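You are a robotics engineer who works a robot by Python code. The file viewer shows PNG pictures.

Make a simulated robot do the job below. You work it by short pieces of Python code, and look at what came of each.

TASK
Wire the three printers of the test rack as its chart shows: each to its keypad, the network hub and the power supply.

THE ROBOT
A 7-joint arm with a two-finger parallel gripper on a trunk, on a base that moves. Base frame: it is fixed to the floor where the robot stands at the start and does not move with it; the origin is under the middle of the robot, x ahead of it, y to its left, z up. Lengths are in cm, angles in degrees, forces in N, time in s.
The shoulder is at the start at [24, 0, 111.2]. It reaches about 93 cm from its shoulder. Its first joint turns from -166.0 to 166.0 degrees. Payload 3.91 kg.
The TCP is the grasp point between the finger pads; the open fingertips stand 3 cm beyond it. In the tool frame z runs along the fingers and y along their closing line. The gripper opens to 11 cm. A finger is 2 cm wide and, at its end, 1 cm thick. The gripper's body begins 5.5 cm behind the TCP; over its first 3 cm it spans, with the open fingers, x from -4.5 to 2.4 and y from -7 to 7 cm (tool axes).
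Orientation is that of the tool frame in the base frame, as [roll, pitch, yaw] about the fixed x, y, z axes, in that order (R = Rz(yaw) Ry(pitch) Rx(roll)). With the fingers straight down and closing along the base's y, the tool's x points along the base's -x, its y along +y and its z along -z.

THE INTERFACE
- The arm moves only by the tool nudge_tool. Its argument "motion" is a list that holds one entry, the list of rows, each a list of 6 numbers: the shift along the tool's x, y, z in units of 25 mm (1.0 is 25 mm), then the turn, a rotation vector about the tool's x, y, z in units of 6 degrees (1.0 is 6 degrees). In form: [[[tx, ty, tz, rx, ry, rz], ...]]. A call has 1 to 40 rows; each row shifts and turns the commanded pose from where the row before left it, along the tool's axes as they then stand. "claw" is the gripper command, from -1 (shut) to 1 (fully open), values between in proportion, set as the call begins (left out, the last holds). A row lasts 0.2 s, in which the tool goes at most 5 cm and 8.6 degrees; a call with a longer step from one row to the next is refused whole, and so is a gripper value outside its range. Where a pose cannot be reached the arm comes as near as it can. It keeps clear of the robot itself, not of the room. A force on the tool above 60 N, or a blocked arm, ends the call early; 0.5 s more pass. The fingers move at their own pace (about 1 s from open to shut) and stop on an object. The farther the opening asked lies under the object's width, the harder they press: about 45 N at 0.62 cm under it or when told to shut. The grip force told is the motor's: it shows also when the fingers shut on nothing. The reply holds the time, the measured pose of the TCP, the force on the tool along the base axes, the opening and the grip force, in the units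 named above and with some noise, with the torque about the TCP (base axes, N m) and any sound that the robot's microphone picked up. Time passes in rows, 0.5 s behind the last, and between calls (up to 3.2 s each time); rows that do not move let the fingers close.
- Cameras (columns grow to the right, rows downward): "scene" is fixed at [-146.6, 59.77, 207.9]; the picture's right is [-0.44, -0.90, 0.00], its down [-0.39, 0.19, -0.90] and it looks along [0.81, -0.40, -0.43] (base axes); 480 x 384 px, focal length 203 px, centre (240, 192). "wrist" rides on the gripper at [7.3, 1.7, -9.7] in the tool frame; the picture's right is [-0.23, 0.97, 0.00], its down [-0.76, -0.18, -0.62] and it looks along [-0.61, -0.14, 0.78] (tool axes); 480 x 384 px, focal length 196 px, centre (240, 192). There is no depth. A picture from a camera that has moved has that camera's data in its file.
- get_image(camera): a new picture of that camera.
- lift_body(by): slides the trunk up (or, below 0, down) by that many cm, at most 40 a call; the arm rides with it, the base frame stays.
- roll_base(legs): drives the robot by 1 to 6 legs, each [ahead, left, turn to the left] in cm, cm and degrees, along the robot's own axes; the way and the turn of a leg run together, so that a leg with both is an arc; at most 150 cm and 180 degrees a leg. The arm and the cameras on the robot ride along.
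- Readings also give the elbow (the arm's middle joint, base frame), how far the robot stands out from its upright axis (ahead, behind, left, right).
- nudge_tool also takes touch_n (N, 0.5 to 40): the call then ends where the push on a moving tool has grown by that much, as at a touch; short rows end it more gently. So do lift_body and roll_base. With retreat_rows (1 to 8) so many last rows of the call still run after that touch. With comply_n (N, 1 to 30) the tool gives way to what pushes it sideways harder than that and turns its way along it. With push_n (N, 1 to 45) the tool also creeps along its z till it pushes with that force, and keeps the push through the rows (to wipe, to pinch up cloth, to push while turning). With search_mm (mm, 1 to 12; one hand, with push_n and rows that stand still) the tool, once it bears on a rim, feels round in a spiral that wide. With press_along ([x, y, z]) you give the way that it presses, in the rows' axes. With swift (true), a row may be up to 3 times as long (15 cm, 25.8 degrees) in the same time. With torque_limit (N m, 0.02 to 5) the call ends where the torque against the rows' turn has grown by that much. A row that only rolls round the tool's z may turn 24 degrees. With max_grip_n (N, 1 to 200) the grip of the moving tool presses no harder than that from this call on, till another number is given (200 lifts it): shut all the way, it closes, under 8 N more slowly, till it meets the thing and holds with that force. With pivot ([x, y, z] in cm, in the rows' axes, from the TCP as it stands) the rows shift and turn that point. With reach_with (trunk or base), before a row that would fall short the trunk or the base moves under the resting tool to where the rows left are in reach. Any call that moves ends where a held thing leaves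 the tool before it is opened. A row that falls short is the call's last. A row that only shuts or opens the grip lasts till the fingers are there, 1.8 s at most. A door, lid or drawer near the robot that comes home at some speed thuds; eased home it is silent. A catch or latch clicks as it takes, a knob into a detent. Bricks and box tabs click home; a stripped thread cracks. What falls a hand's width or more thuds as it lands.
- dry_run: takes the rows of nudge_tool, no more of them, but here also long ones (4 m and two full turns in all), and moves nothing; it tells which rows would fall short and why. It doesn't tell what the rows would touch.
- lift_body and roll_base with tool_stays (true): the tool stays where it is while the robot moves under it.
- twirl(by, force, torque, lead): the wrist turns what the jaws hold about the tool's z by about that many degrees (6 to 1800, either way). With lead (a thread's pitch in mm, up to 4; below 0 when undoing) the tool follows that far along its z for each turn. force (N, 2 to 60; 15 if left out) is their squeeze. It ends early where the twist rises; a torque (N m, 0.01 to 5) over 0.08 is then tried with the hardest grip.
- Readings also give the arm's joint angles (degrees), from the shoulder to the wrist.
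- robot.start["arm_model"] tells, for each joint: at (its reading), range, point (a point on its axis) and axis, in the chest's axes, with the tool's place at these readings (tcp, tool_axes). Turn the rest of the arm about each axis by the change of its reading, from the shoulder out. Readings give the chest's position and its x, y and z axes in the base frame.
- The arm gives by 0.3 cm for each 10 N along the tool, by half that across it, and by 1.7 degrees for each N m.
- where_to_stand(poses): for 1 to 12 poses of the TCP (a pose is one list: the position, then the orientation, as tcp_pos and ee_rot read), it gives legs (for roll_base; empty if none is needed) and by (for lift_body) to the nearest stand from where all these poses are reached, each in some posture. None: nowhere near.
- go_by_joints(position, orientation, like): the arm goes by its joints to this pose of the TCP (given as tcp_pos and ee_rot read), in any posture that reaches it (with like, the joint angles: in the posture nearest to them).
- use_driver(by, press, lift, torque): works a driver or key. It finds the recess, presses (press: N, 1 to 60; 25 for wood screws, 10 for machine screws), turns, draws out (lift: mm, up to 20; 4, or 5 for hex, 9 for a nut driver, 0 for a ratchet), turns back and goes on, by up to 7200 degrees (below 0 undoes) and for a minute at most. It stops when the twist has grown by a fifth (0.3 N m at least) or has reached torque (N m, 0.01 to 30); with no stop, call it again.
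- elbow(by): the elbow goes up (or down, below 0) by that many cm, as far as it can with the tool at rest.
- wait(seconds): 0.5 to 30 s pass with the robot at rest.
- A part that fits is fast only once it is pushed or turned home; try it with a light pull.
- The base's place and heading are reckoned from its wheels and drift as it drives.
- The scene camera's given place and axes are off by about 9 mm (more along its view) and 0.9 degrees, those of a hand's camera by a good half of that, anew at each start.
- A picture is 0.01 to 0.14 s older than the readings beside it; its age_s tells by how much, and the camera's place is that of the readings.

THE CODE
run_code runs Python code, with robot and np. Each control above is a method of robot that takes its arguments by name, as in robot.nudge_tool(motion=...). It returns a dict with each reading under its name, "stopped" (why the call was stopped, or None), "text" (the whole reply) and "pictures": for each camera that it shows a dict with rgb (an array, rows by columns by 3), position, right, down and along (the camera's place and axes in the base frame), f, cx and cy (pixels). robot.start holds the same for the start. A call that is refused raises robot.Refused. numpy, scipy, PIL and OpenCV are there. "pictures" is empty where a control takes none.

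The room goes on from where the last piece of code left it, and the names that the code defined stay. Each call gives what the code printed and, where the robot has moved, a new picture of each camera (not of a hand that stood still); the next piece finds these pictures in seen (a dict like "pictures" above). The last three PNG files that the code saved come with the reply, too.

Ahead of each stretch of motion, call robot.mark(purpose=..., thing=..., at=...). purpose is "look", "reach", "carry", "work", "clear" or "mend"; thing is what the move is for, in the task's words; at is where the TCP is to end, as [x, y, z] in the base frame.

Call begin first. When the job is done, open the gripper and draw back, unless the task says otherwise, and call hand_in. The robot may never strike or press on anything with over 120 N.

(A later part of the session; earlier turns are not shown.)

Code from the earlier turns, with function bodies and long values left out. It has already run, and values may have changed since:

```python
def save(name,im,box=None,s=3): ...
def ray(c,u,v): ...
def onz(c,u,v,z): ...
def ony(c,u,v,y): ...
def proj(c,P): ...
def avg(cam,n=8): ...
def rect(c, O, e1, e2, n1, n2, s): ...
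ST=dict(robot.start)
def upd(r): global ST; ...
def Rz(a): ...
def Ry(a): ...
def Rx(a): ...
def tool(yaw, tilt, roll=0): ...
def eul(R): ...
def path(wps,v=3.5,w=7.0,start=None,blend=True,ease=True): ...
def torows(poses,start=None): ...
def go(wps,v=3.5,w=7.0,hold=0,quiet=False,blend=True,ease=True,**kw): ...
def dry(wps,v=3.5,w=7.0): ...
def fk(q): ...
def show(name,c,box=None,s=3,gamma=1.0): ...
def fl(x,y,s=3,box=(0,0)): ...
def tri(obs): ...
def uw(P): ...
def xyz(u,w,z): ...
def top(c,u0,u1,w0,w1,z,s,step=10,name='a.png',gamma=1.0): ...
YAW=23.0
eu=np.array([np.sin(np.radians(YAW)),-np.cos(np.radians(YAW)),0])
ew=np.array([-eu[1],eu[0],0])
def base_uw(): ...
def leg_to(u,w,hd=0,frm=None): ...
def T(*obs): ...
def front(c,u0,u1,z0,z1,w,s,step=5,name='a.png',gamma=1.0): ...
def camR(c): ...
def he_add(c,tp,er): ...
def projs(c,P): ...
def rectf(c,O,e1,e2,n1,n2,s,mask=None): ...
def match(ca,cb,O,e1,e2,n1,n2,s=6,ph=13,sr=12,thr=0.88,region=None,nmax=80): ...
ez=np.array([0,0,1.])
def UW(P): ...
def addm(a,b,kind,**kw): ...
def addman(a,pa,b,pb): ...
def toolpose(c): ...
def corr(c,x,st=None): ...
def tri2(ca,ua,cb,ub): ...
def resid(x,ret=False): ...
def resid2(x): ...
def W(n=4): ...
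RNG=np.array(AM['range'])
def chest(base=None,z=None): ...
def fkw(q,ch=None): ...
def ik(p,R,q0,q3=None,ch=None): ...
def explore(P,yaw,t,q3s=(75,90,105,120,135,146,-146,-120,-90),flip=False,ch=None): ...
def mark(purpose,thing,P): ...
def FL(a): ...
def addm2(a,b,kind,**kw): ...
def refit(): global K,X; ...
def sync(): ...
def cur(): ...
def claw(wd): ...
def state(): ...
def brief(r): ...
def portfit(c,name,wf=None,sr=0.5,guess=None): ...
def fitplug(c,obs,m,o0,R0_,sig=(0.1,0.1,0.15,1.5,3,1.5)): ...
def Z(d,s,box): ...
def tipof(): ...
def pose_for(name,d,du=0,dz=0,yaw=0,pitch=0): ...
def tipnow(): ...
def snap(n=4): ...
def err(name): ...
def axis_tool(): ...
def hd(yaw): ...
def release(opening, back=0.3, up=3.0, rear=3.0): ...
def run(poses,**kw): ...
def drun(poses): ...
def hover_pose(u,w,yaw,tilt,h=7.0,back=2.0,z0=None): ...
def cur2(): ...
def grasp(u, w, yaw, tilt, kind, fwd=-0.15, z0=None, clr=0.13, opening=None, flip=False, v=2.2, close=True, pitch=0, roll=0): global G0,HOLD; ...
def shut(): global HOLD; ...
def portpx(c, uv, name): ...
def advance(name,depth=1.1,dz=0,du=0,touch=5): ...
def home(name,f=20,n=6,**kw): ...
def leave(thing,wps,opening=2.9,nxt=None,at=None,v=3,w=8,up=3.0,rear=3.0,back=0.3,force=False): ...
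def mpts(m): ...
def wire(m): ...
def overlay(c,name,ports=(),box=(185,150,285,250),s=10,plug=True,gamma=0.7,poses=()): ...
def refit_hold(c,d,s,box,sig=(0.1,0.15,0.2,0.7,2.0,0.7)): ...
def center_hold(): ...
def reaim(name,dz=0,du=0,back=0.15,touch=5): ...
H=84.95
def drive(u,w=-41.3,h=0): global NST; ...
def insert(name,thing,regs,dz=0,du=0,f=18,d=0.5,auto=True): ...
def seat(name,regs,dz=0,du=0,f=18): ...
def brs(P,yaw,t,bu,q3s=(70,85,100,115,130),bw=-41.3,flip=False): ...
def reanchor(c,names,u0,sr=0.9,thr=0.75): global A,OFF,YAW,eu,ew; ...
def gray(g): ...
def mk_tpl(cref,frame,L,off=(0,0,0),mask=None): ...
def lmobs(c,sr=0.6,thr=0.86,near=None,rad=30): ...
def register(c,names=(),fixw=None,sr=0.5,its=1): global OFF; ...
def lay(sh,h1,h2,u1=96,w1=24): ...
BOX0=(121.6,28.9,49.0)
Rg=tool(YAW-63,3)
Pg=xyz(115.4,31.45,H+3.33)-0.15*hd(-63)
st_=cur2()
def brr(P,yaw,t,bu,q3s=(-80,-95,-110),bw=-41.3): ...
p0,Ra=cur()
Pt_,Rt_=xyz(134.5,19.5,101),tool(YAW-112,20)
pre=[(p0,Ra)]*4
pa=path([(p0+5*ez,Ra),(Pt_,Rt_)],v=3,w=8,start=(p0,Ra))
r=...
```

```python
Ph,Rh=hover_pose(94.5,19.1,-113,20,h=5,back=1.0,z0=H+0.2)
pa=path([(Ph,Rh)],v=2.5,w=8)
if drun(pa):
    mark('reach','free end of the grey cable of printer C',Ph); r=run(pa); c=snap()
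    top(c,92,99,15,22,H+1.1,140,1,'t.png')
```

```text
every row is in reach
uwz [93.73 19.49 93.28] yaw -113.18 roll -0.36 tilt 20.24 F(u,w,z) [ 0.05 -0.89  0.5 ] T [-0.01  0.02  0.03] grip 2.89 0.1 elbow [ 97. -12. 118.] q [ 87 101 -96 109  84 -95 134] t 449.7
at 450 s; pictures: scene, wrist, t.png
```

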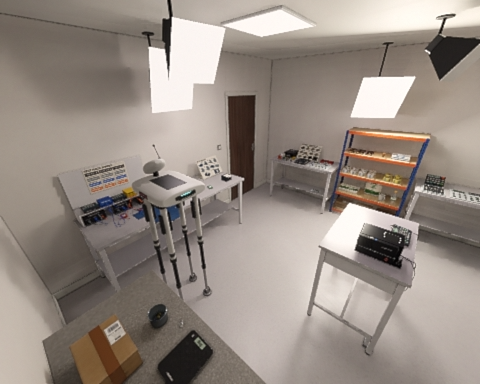

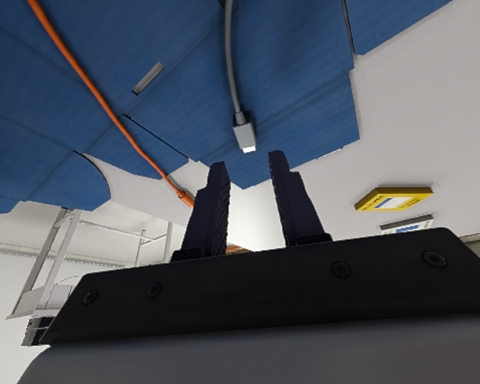

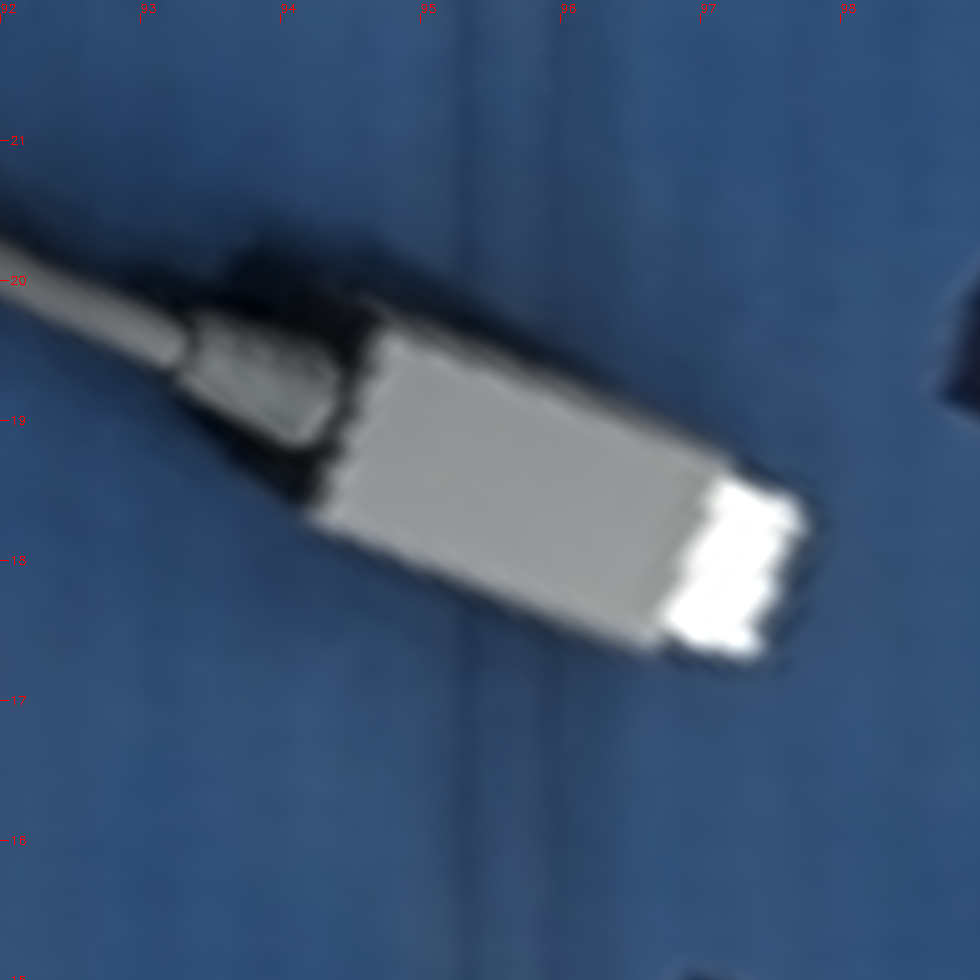

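```python
mark('reach','free end of the grey cable of printer C',xyz(94.7,18.9,H+3.55))
c=grasp(94.47,19.0,-111.6,20,'grey',fwd=0.25,clr=0.16,z0=H+0.25)
center_hold(); overlay(c,'b.png',[])
if abs(ST['grip_width']-1.48)<0.12 and ST['grasp_force']>35:
    Pp,Rp_=pose_for('KC',3.5)
    p0,Ra=cur()
    wps=[(p0+5*ez-1*eu,Ra),(xyz(87,22,102),tool(YAW-70,20)),(xyz(79,28,105),tool(YAW-15,20)),(Pp-2.0*ew+0.4*ez,Rp_),(Pp,Rp_)]
    pa=path(wps,v=2.8,w=7)
    if drun(pa):
        mark('carry','grey keypad plug of printer C to keypad C',Pp); r=run(pa)
        c=snap(); register(c,['KC','P3'],sr=0.9,its=3); print(err('KC')); overlay(c,'a.png',['KC']); show('t.png',c)
```

```text
uwz [94.51 18.92 88.6 ] yaw -111.41 roll 0.28 tilt 19.87 F(u,w,z) [-0.12 -0.28 -0.3 ] T [ 0.01  0.02 -0.03] grip 2.89 0.0 elbow [ 97. -13. 115.] q [  89   97 -100  110   78  -91  133] t 450.9
uwz [94.52 18.91 88.59] yaw -111.41 roll 0.30 tilt 19.88 F(u,w,z) [ 0.08 -0.58  0.6 ] T [ 0.04 -0.01  0.  ] grip 1.46 44.6 elbow [ 97. -13. 115.] q [  89   97 -100  110   78  -91  133] t 451.7
   > mean force: [-0.25, -0.16, 0.31]
hold [1.07 0.05 2.74]
every row is in reach
uwz [ 76.46  34.73 103.11] yaw -0.14 roll 0.01 tilt 19.85 F(u,w,z) [-0.14  0.17  0.5 ] T [ 0.01  0.01 -0.02] grip 1.46 45.5 elbow [ 94.  -4. 118.] q [ 73  99 -80 107  90 -80  35] t 456.2
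OFF [ 0.58 -0.13  0.05  0.13 -0.03] n 6 2 rms px 0.20
[-0.18 -3.78 -0.1 ]
at 456 s; pictures: scene, wrist, b.png, a.png, t.png
```

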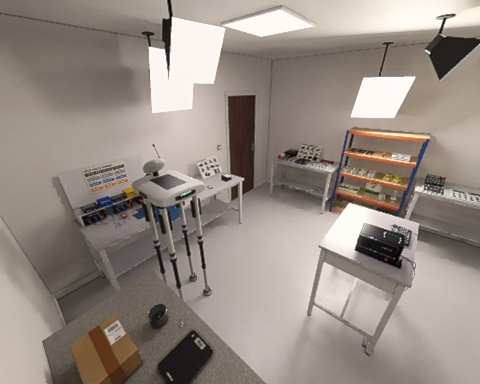

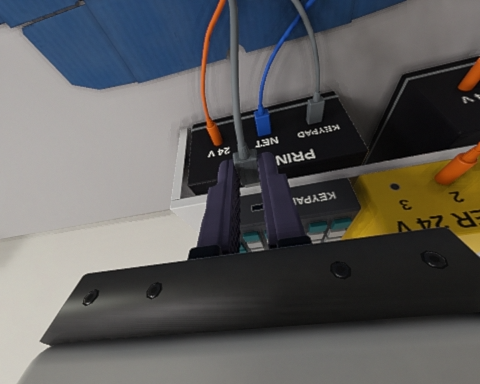

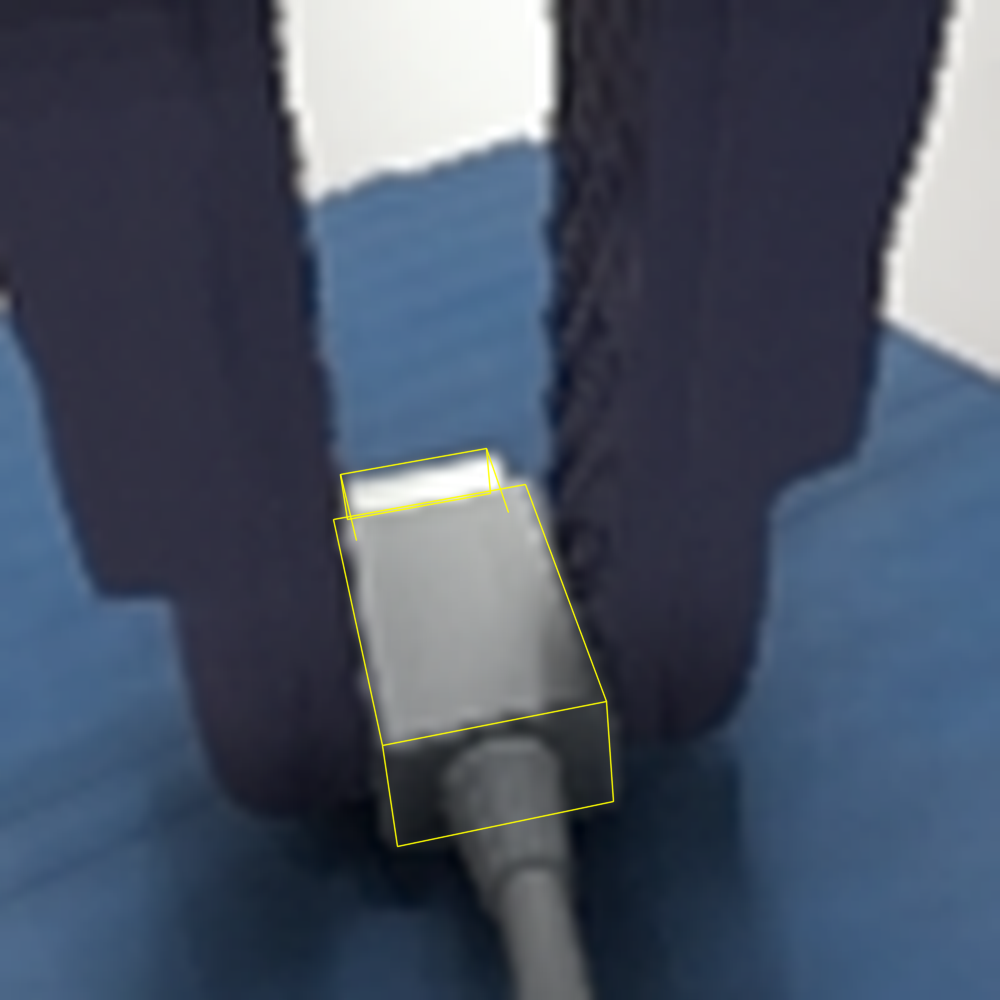

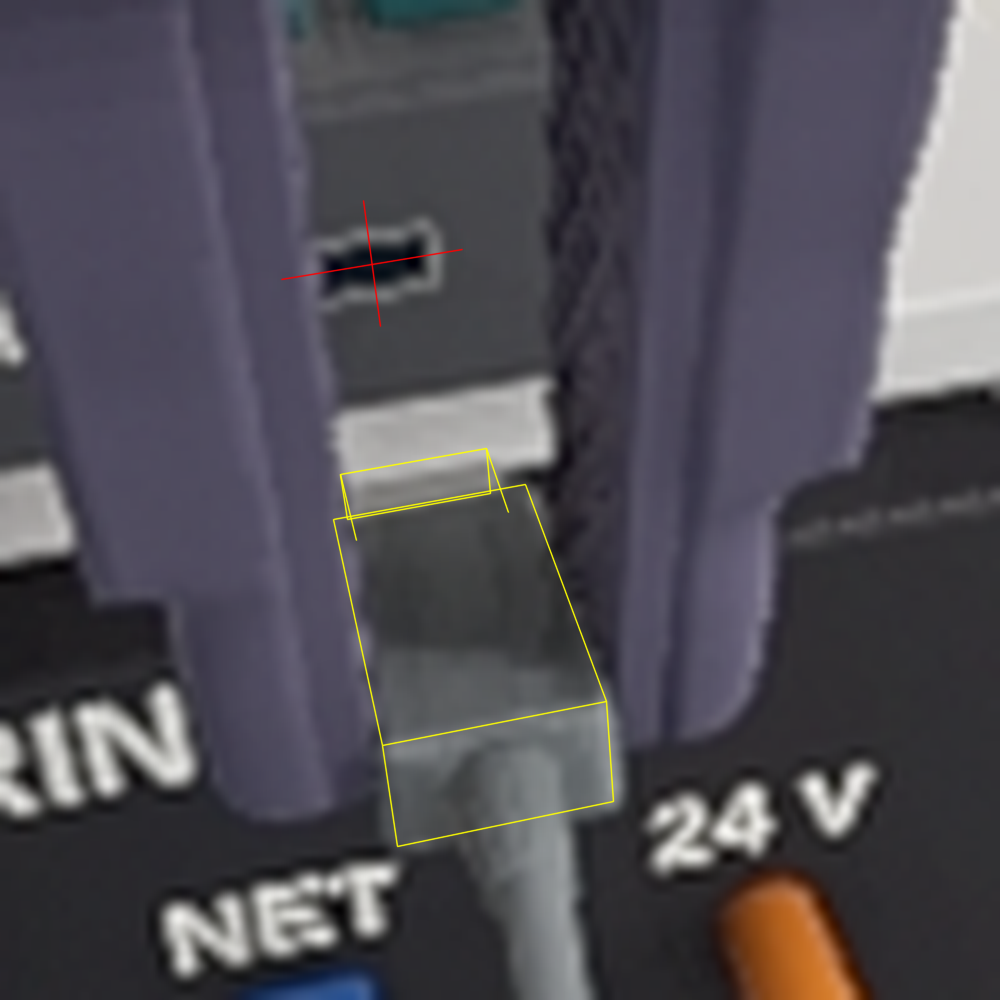

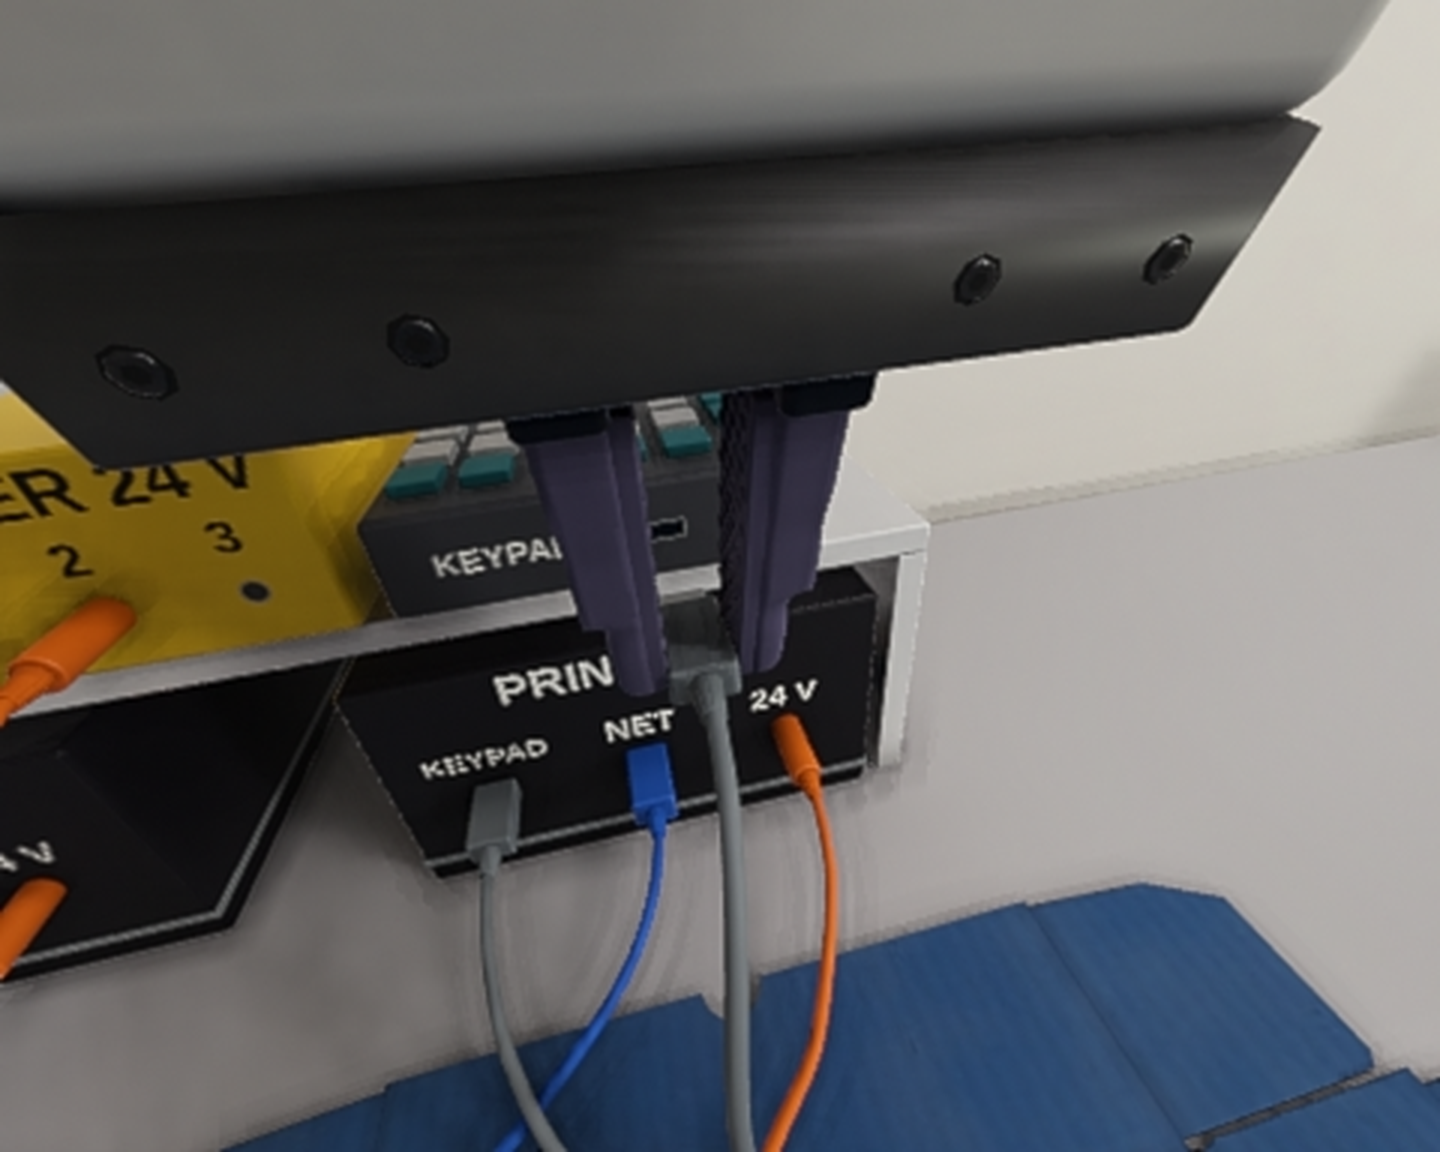

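```python
refit_hold(c,dict(tTR=(490,455),TFR=(528,483),TRL=(383,741),TRR=(610,696),BRL=(396,850),BRR=(620,803)),10,(185,150),sig=(0.12,0.05,0.2,0.5,1.0,0.5))
print(err('KC'))
c=insert('KC','grey keypad plug into keypad C',['KC','P3'],dz=0.04)
```

```text
fit d(f,l,v,roll,pitch-down,yaw) [-0.06 -0.01  0.06  0.02  0.84 -0.08] res px [ 0.1  0.4  0.  -0.3 -0.1 -0.3  0.1 -0.3 -0.3  0.4  0.3  0.1]
hold [ 1.11 -0.05  2.67] tilt for level plug 20.7 side -0.1
[-0.16 -3.83 -0.1 ]
OFF [ 0.55 -0.09  0.06  0.1  -0.02] n 8 1 rms px 0.21
near [ 0.14 -0.41  0.18]
uwz [ 76.62  39.06 103.12] yaw 0.34 roll 0.09 tilt 20.96 F(u,w,z) [-1.73  1.29 -2.2 ] T [-0.05  0.02  0.06] grip 1.46 45.0 elbow [ 93.  -0. 117.] q [ 67  98 -82  99  89 -79  32] t 459.3
stopped in row 6: the force on the tool  []
OFF [ 0.59 -0.02  0.11  0.15 -0.  ] n 9 1 rms px 0.21
touch [-0.04  0.44 -0.09]
uwz [ 76.44  39.6  103.18] yaw 0.37 roll 0.12 tilt 20.12 F(u,w,z) [ -1.87 -10.73  -3.  ] T [-0.32  0.08  0.1 ] grip 1.46 44.4 elbow [ 92.   1. 117.] q [ 66  98 -82  96  89 -80  31] t 460.7
   > mean force: [-8.34, -1.16, -3.04]
   > heard: snap
err [-0.22  0.94 -0.08]
OFF [ 0.41 -0.06  0.12  0.19 -0.03] n 9 1 rms px 0.19
home [-0.04  0.99 -0.09]
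at 461 s; pictures: scene, wrist, b.png, a.png
```

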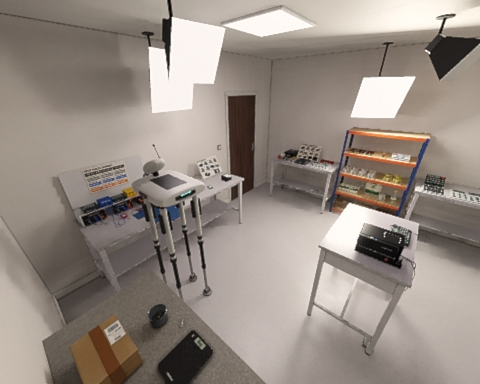

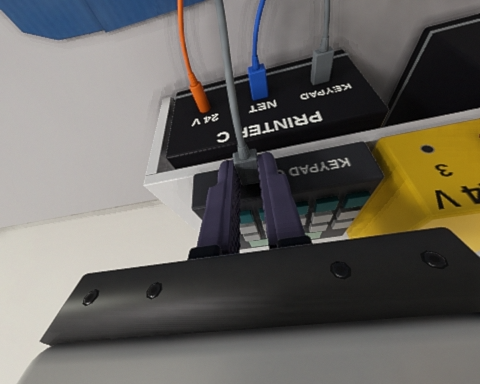

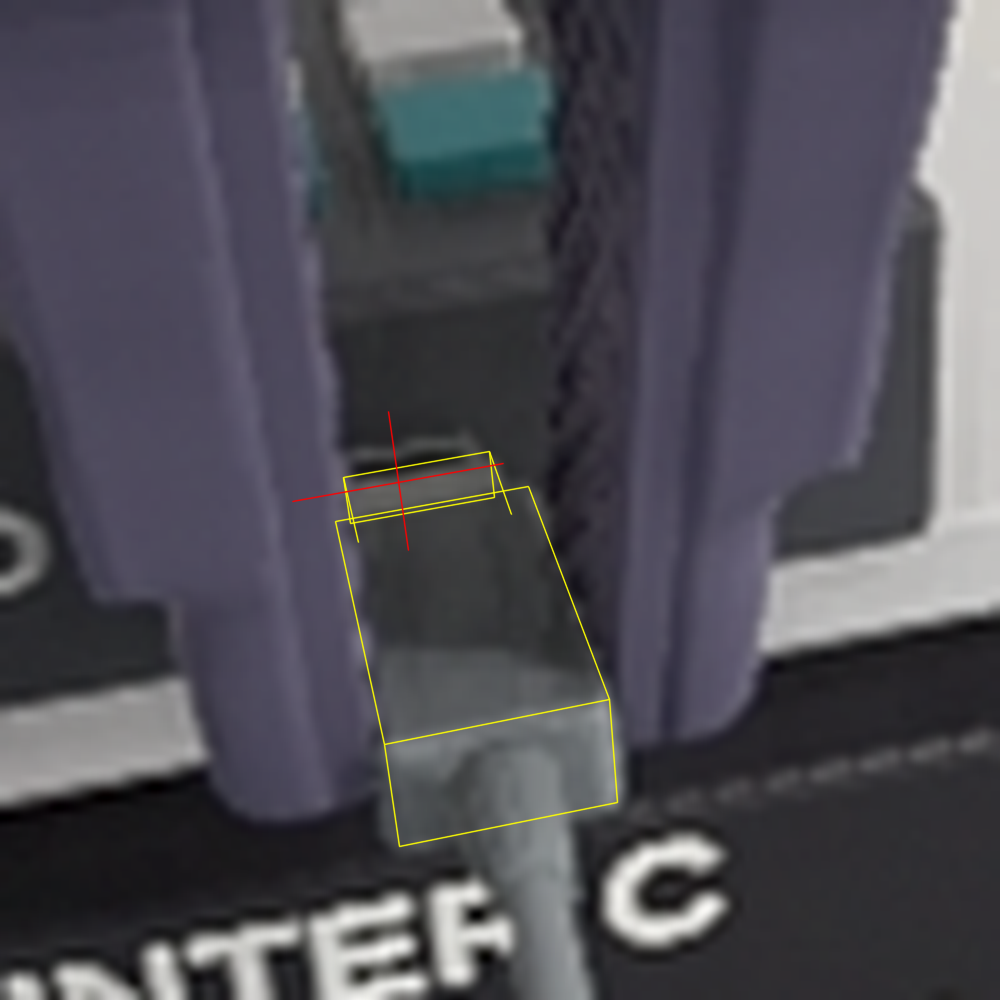

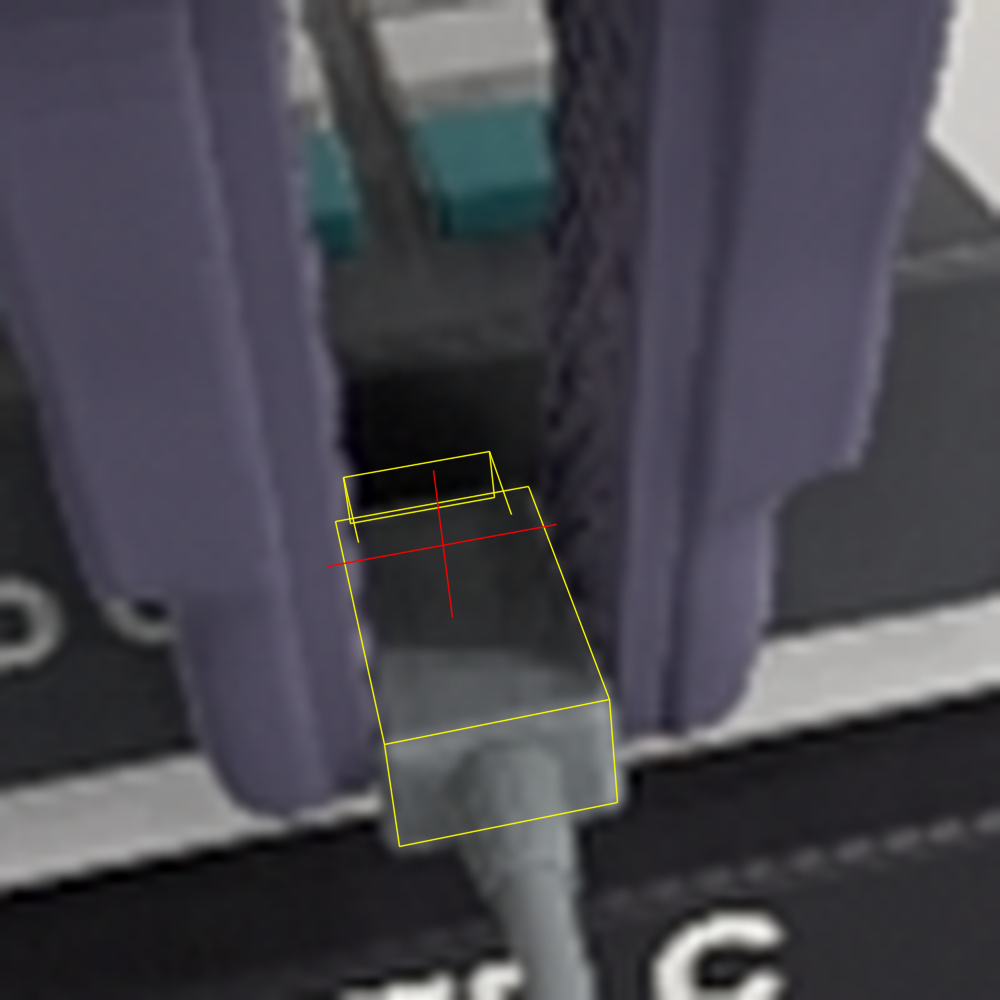

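```python
Ph,Rh=hover_pose(99.2,6.3,-113,21,h=6.5,back=1.5)
wps=[(xyz(84,27,107.5),tool(YAW-35,21)),(xyz(94,13,101),tool(YAW-90,21)),(Ph,Rh)]
c=leave('grey keypad plug in keypad C',wps,opening=2.7,nxt='free end of the orange cable of printer B',at=Ph,up=4,rear=2.5,back=0.25,v=3.2)
if c is not None:
    top(c,96,105,1,10,H+0.57,100,1,'t.png')
```

```text
every row is in reach
uwz [ 76.92  36.94 106.7 ] yaw -0.50 roll 0.13 tilt 21.16 F(u,w,z) [ 0.46 -0.2   1.2 ] T [ 0.01 -0.02  0.02] grip 2.68 0.1 elbow [ 93.  -2. 118.] q [ 70 100 -77 101  91 -82  33] t 462.3
uwz [98.07  7.11 94.92] yaw -112.84 roll 0.05 tilt 21.10 F(u,w,z) [-0.46  0.2  -0.5 ] T [0.01 0.02 0.  ] grip 2.68 0.1 elbow [ 95. -26. 119.] q [110 101 -92 123  81 -94 126] t 465.8
at 466 s; pictures: scene, wrist, t.png
```

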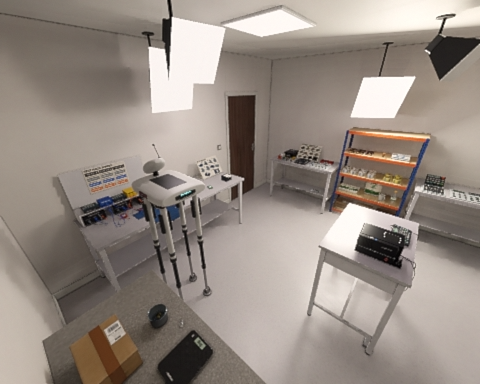

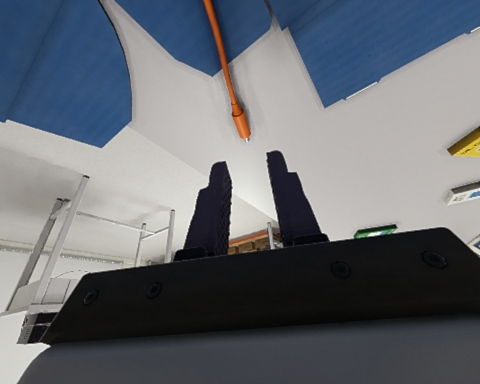

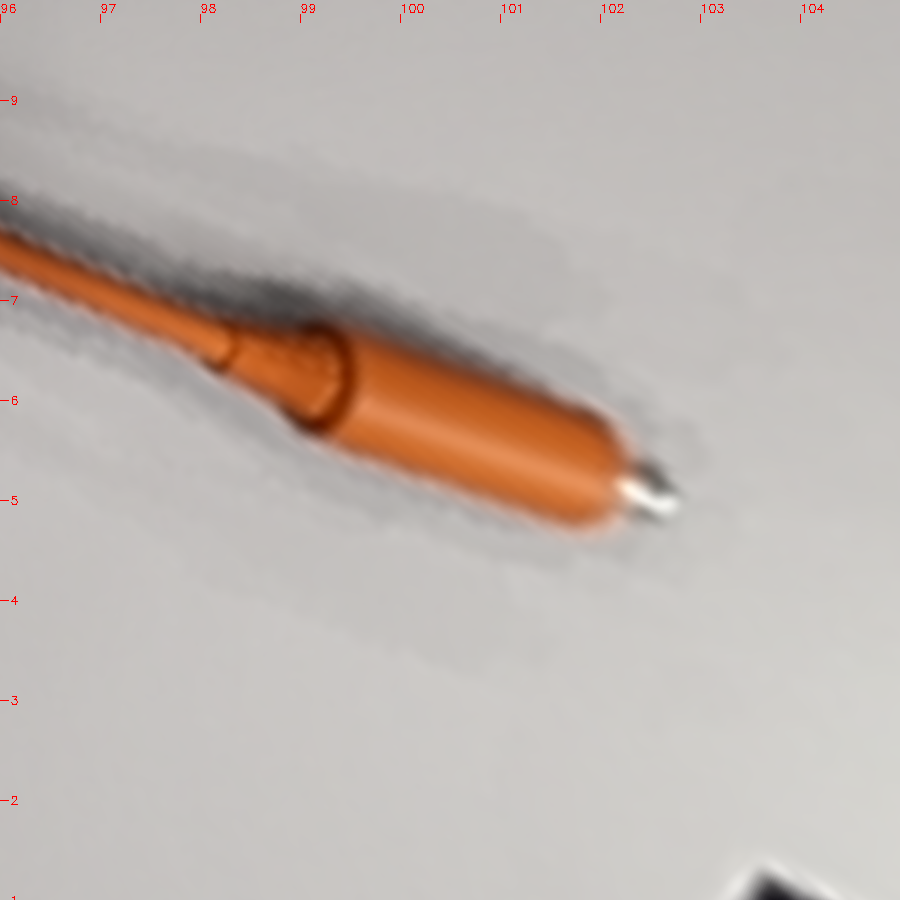

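```python
mark('reach','free end of the orange cable of printer B',xyz(99.4,6.2,H+3.25))
c=grasp(99.17,6.25,-109.3,21,'orange',fwd=0.25,clr=0.1)
center_hold(); overlay(c,'b.png',[])
if abs(ST['grip_width']-1.02)<0.12:
    Pp,Rp_=pose_for('P3',3.0)
    p0,Ra=cur()
    wps=[(p0+6*ez-2*eu+1*ew,Ra),(xyz(87,17,104),tool(YAW-70,21)),(xyz(71,27,107),tool(YAW-18,21)),(Pp-2.5*ew+0.8*ez,Rp_),(Pp,Rp_)]
    pa=path(wps,v=2.6,w=7)
    if drun(pa):
        mark('carry','orange power plug of printer B to power 3',Pp); r=run(pa)
        c=snap(); register(c,['P3'],sr=0.6,its=3); print(err('P3')); overlay(c,'a.png',['P3']); show('t.png',c)
```

```text
uwz [99.48  6.19 88.34] yaw -109.57 roll -0.03 tilt 20.98 F(u,w,z) [-0.6  -0.39 -0.3 ] T [-0.02  0.01 -0.01] grip 2.68 0.1 elbow [ 96. -27. 115.] q [ 110   97 -100  122   72  -89  123] t 467.3
uwz [99.49  6.19 88.33] yaw -109.57 roll -0.01 tilt 20.97 F(u,w,z) [ 0.26  0.11 -0.2 ] T [-0.02 -0.    0.  ] grip 1.06 45.2 elbow [ 96. -27. 115.] q [ 110   97 -100  122   72  -89  123] t 468.3
   > mean force: [0.22, -0.19, 0.21]
hold [ 1.31 -0.05  2.51]
every row is in reach
uwz [ 63.78  35.83 103.06] yaw 0.21 roll 0.16 tilt 20.70 F(u,w,z) [-0.83  0.35 -1.1 ] T [ 0.02 -0.03  0.  ] grip 1.06 45.0 elbow [ 89.   3. 119.] q [ 60 102 -82 110  88 -80  52] t 473.3
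OFF [ 0.4  -0.05  0.02  0.03 -0.1 ] n 13 1 rms px 0.15
[-0.51 -3.   -0.21]
at 473 s; pictures: scene, wrist, b.png, a.png, t.png
```

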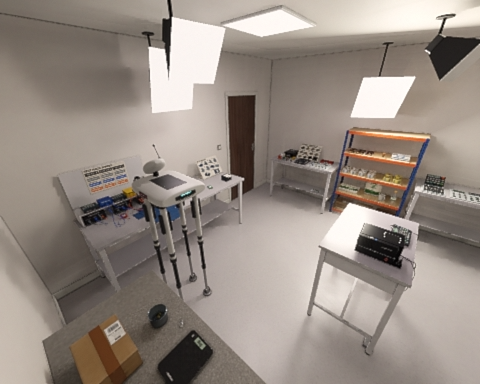

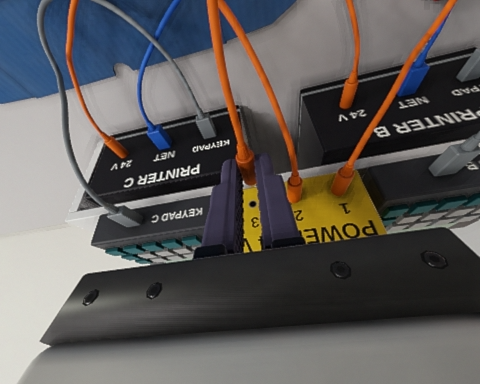

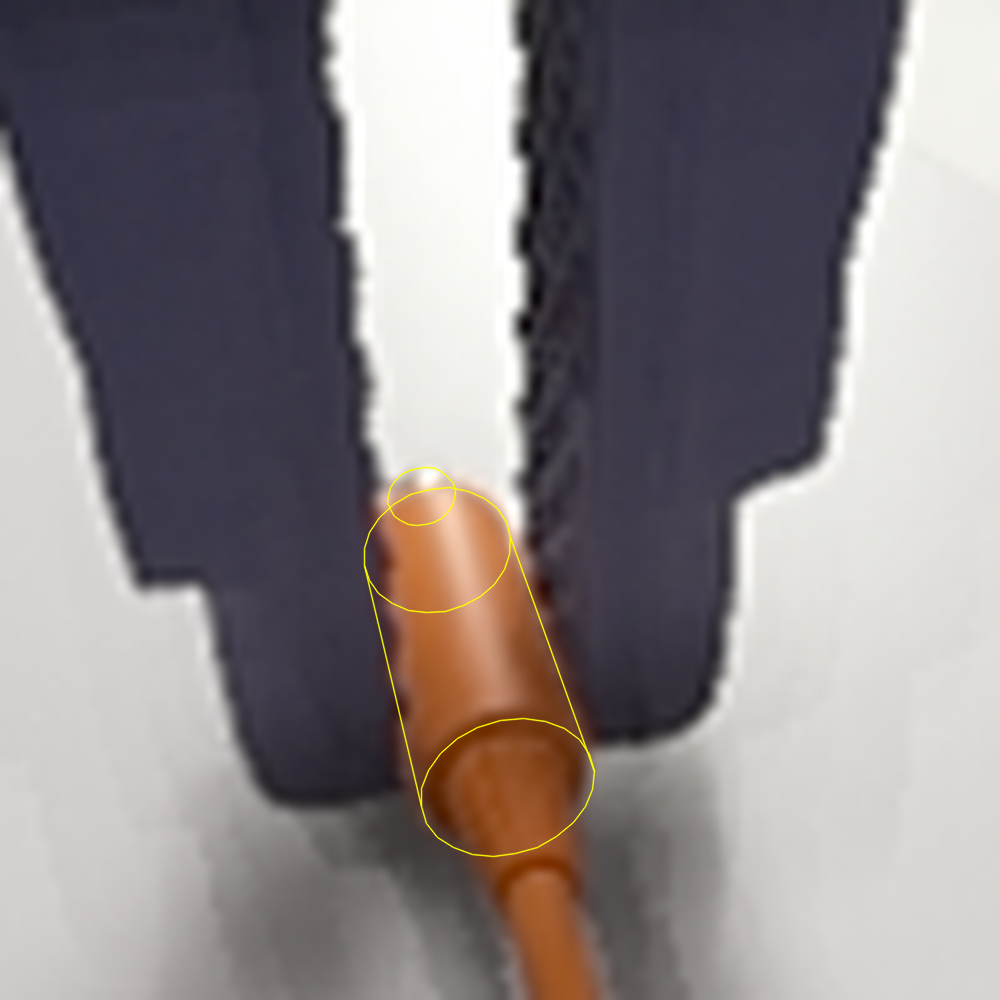

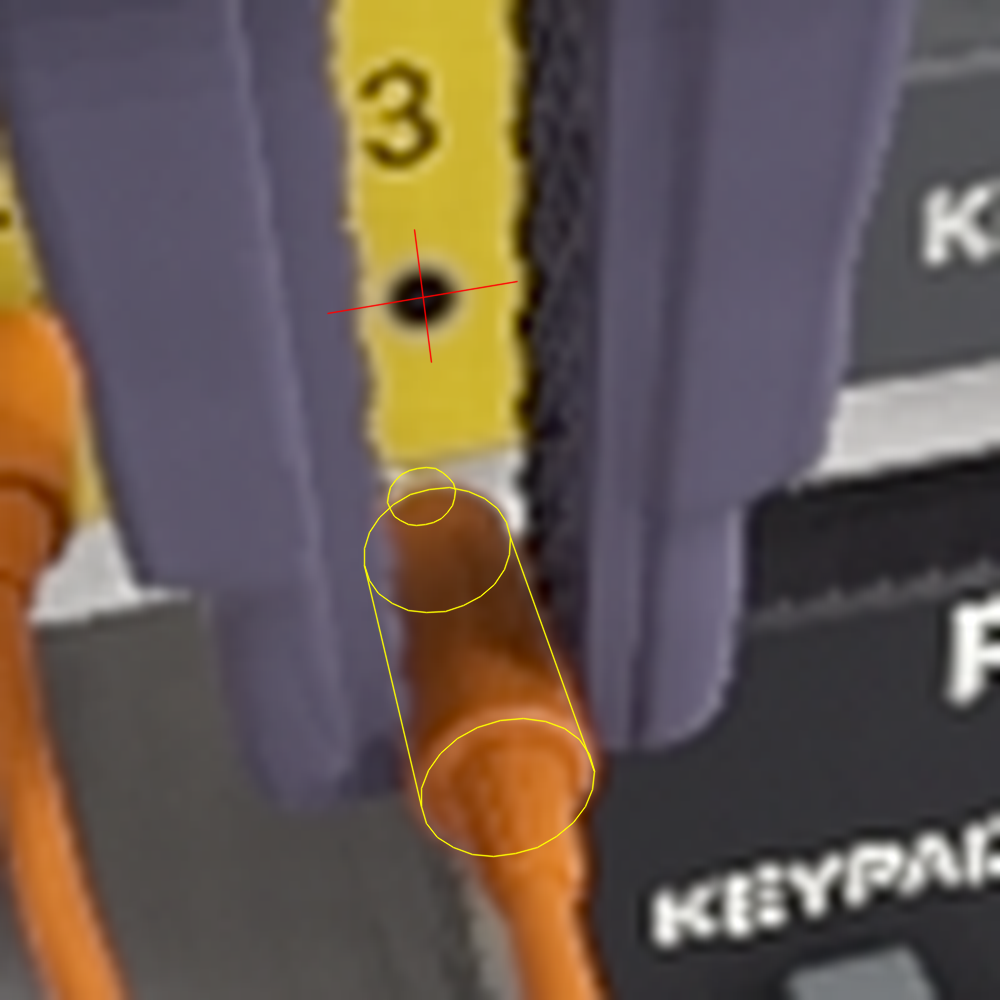

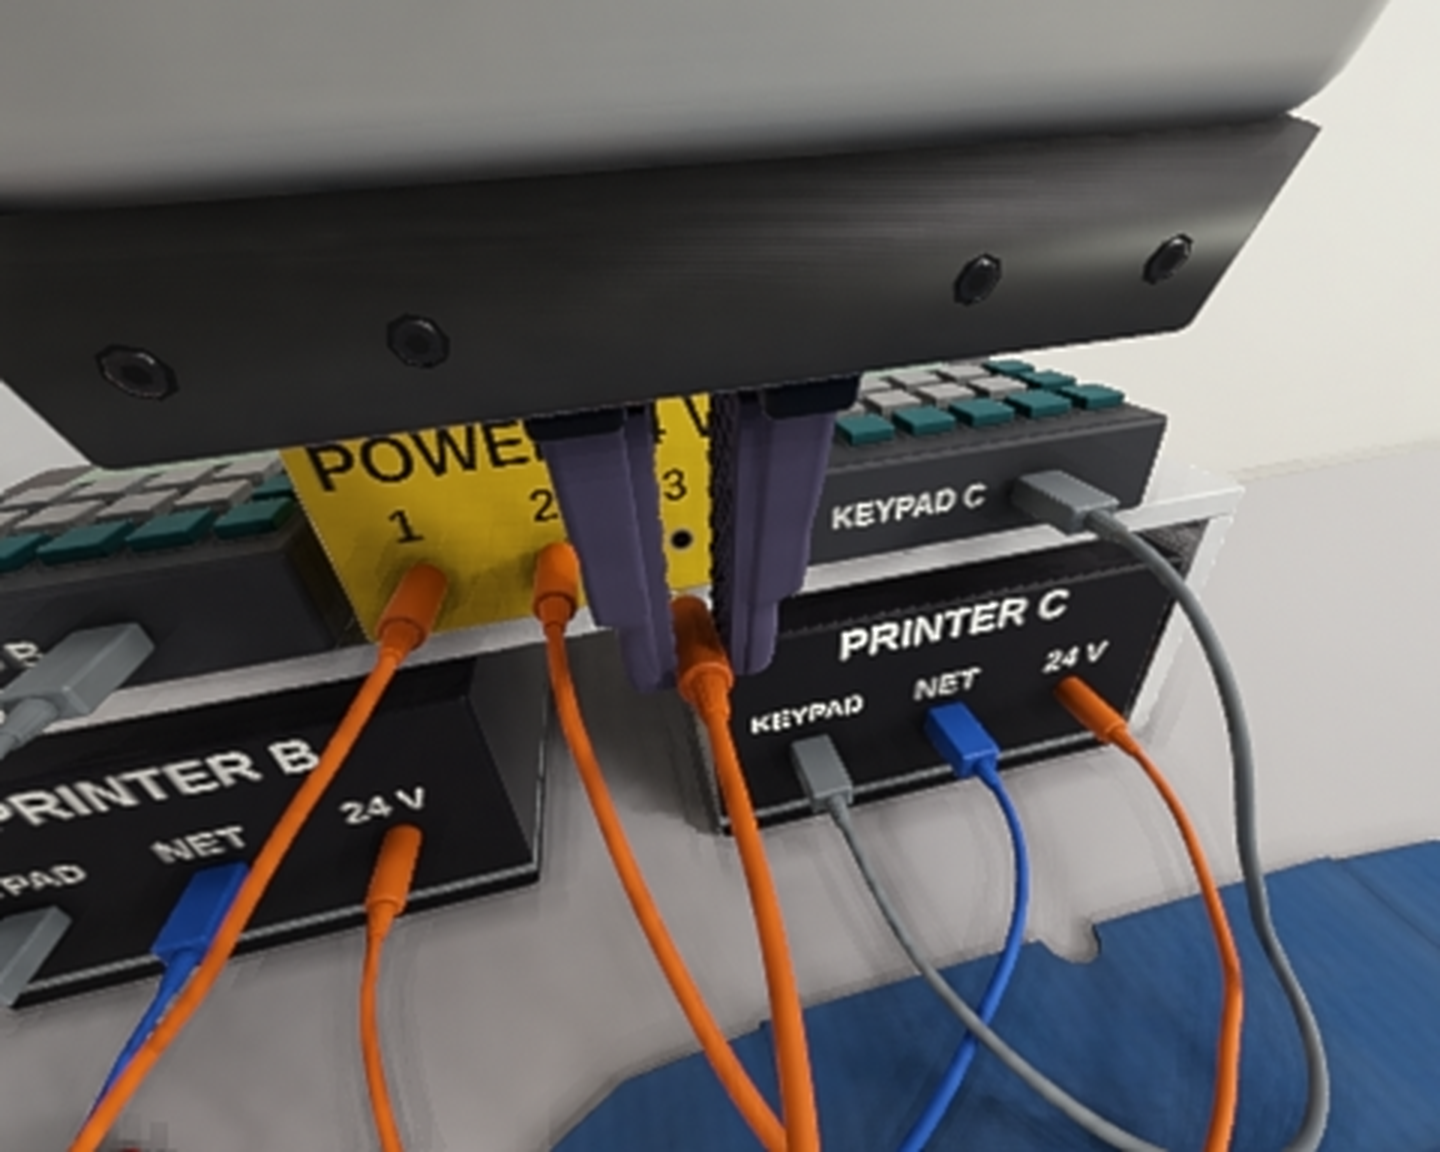

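```python
refit_hold(c,dict(TR=(500,706),RL=(414,797),RR=(596,762),TF=(432,486)),10,(185,150),sig=(0.12,0.05,0.2,0.5,1.0,0.5))
print(err('P3'))
c=insert('P3','orange power plug of printer B into power 3',['P3'],dz=0.04)
```

```text
fit d(f,l,v,roll,pitch-down,yaw) [ 0.01 -0.    0.07  0.06  0.69 -0.13] res px [ 0.1 -0.4 -0.6  0.1  0.3  0.   0.2  0.3]
hold [ 1.27 -0.04  2.44] tilt for level plug 21.7 side -0.1
[-0.49 -2.99 -0.18]
OFF [ 0.44 -0.08  0.04  0.09 -0.11] n 13 0 rms px 0.17
near [ 0.08 -0.6   0.16]
uwz [ 64.41  39.12 103.15] yaw 0.49 roll -0.07 tilt 21.80 F(u,w,z) [-2.14  2.87 -0.5 ] T [0.09 0.05 0.05] grip 1.06 44.8 elbow [ 89.   5. 119.] q [ 57 101 -83 104  86 -79  49] t 476.2
stopped in row 5: the force on the tool  []
OFF [ 0.57 -0.05  0.05  0.06 -0.1 ] n 12 0 rms px 0.14
touch [-0.03  0.35 -0.05]
uwz [ 64.37  39.67 103.27] yaw 0.26 roll 0.06 tilt 20.77 F(u,w,z) [ -1.67 -13.32  -2.3 ] T [-0.35  0.04  0.07] grip 1.06 45.1 elbow [ 88.   6. 119.] q [ 56 101 -83 102  87 -80  48] t 477.6
   > mean force: [-8.77, -0.95, -2.4]
   > heard: snap
err [-0.06  0.85  0.  ]
OFF [ 0.52 -0.11  0.1   0.08 -0.09] n 12 0 rms px 0.14
home [-0.01  0.91 -0.05]
at 478 s; pictures: scene, wrist, b.png, a.png
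```

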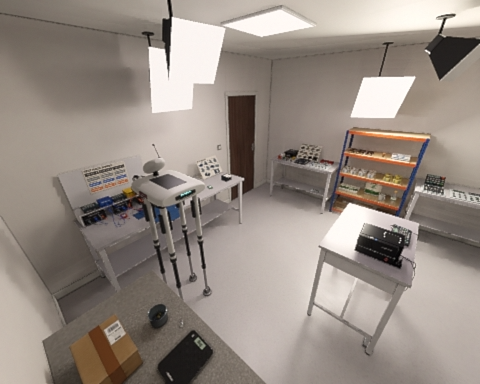

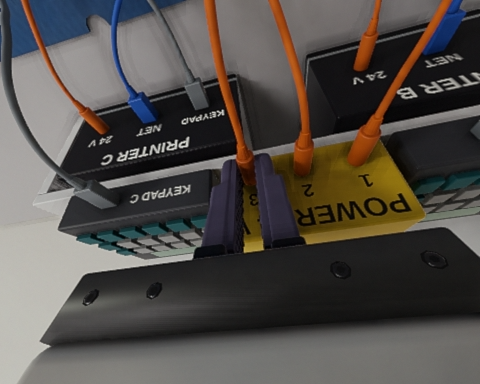

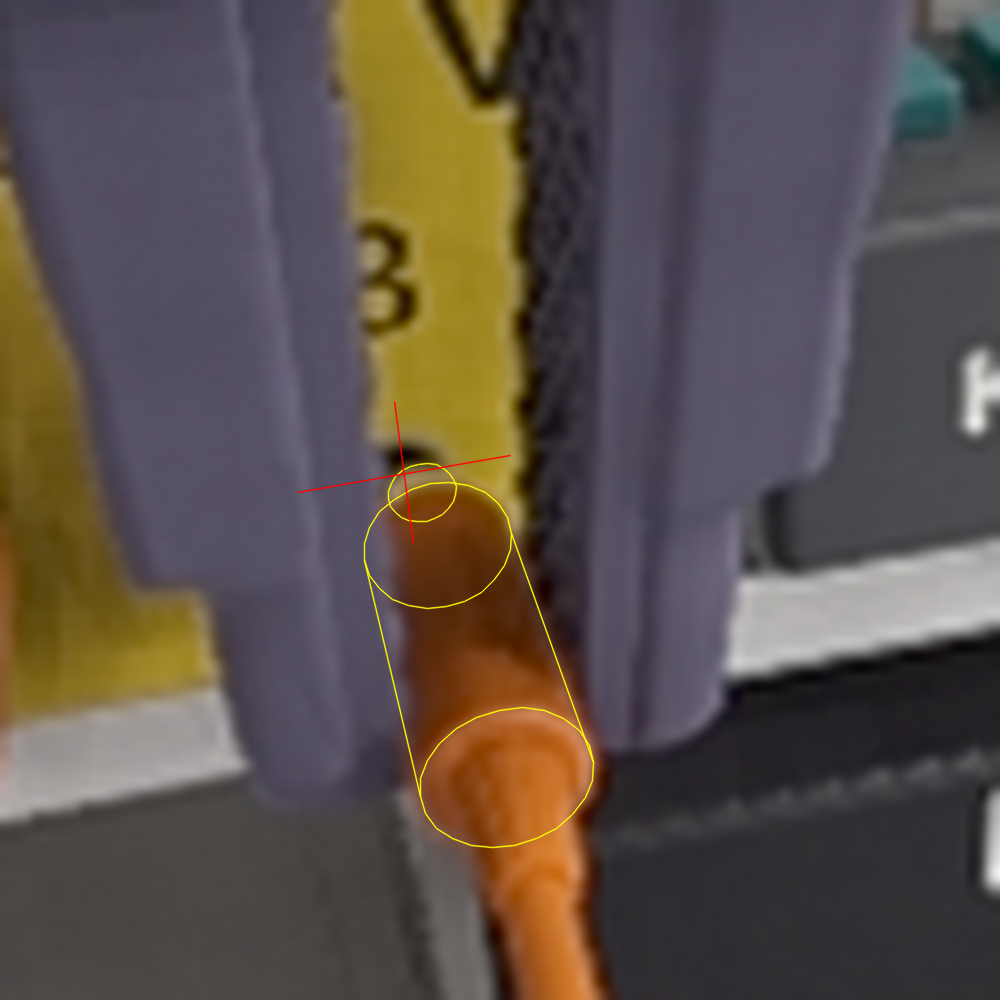

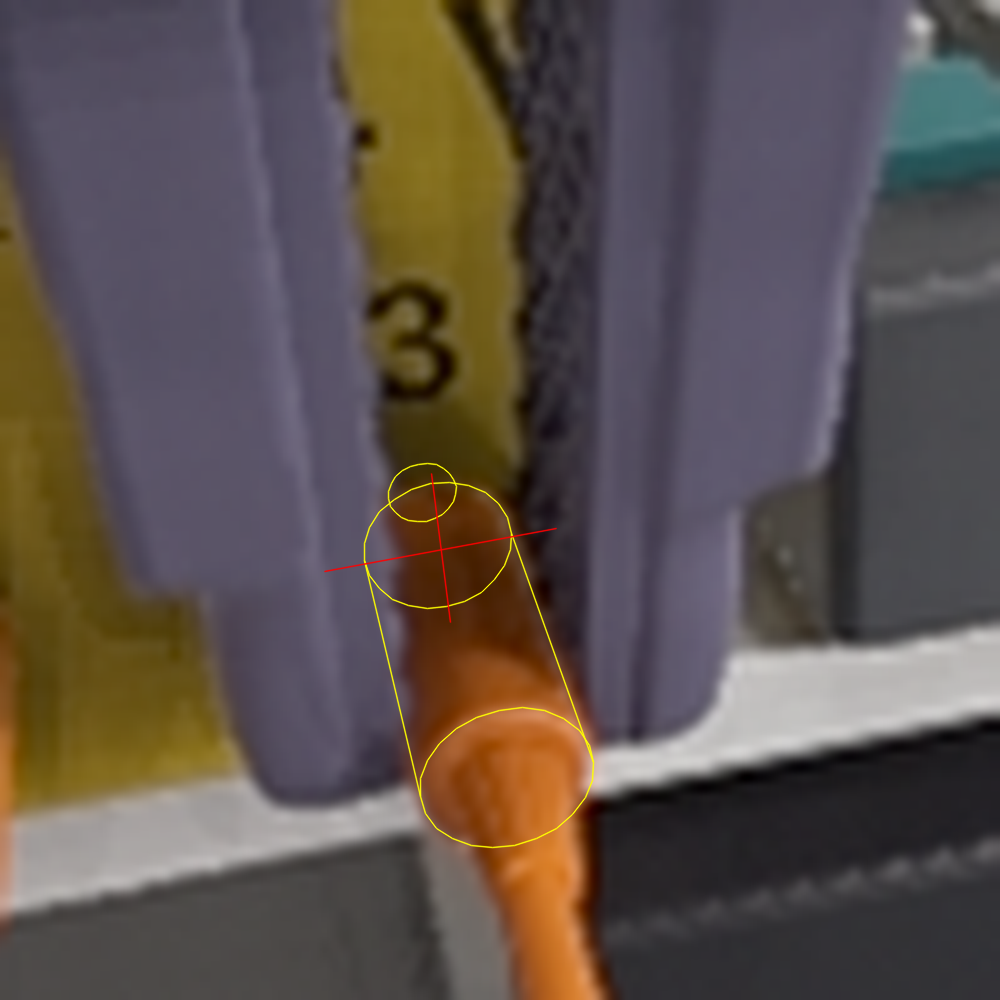

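```python
Pe,Re=xyz(47,18,113),tool(YAW,33)
pre,w1=release(2.3,back=0.3,up=4,rear=1.5)
pa=path([w1,(xyz(60,30,111),tool(YAW,25)),(Pe,Re)],v=3,w=7,start=pre[-1])
if drun(pre+pa):
    mark('clear','orange power plug in power 3',Pe); r=run(pre+pa[:5],claw=claw(2.3))
    if not r['stopped']:
        r=run(pa[5:],claw=1); c=snap(8); show('b.png',c,s=4)
```

```text
every row is in reach
uwz [ 60.35  31.05 110.28] yaw -0.25 roll -0.42 tilt 25.75 F(u,w,z) [0.98 0.78 0.2 ] T [-0.03  0.   -0.01] grip 2.34 0.2 elbow [ 90.   2. 123.] q [ 62 107 -72 119  91 -84  61] t 479.9
uwz [ 46.88  17.95 113.15] yaw -0.17 roll 0.01 tilt 32.92 F(u,w,z) [-0.09  0.04 -0.5 ] T [-0.01 -0.01  0.01] grip 10.95 0.0 elbow [ 83.   8. 127.] q [ 47 112 -61 136  93 -95  94] t 481.8
at 482 s; pictures: scene, wrist, b.png
```

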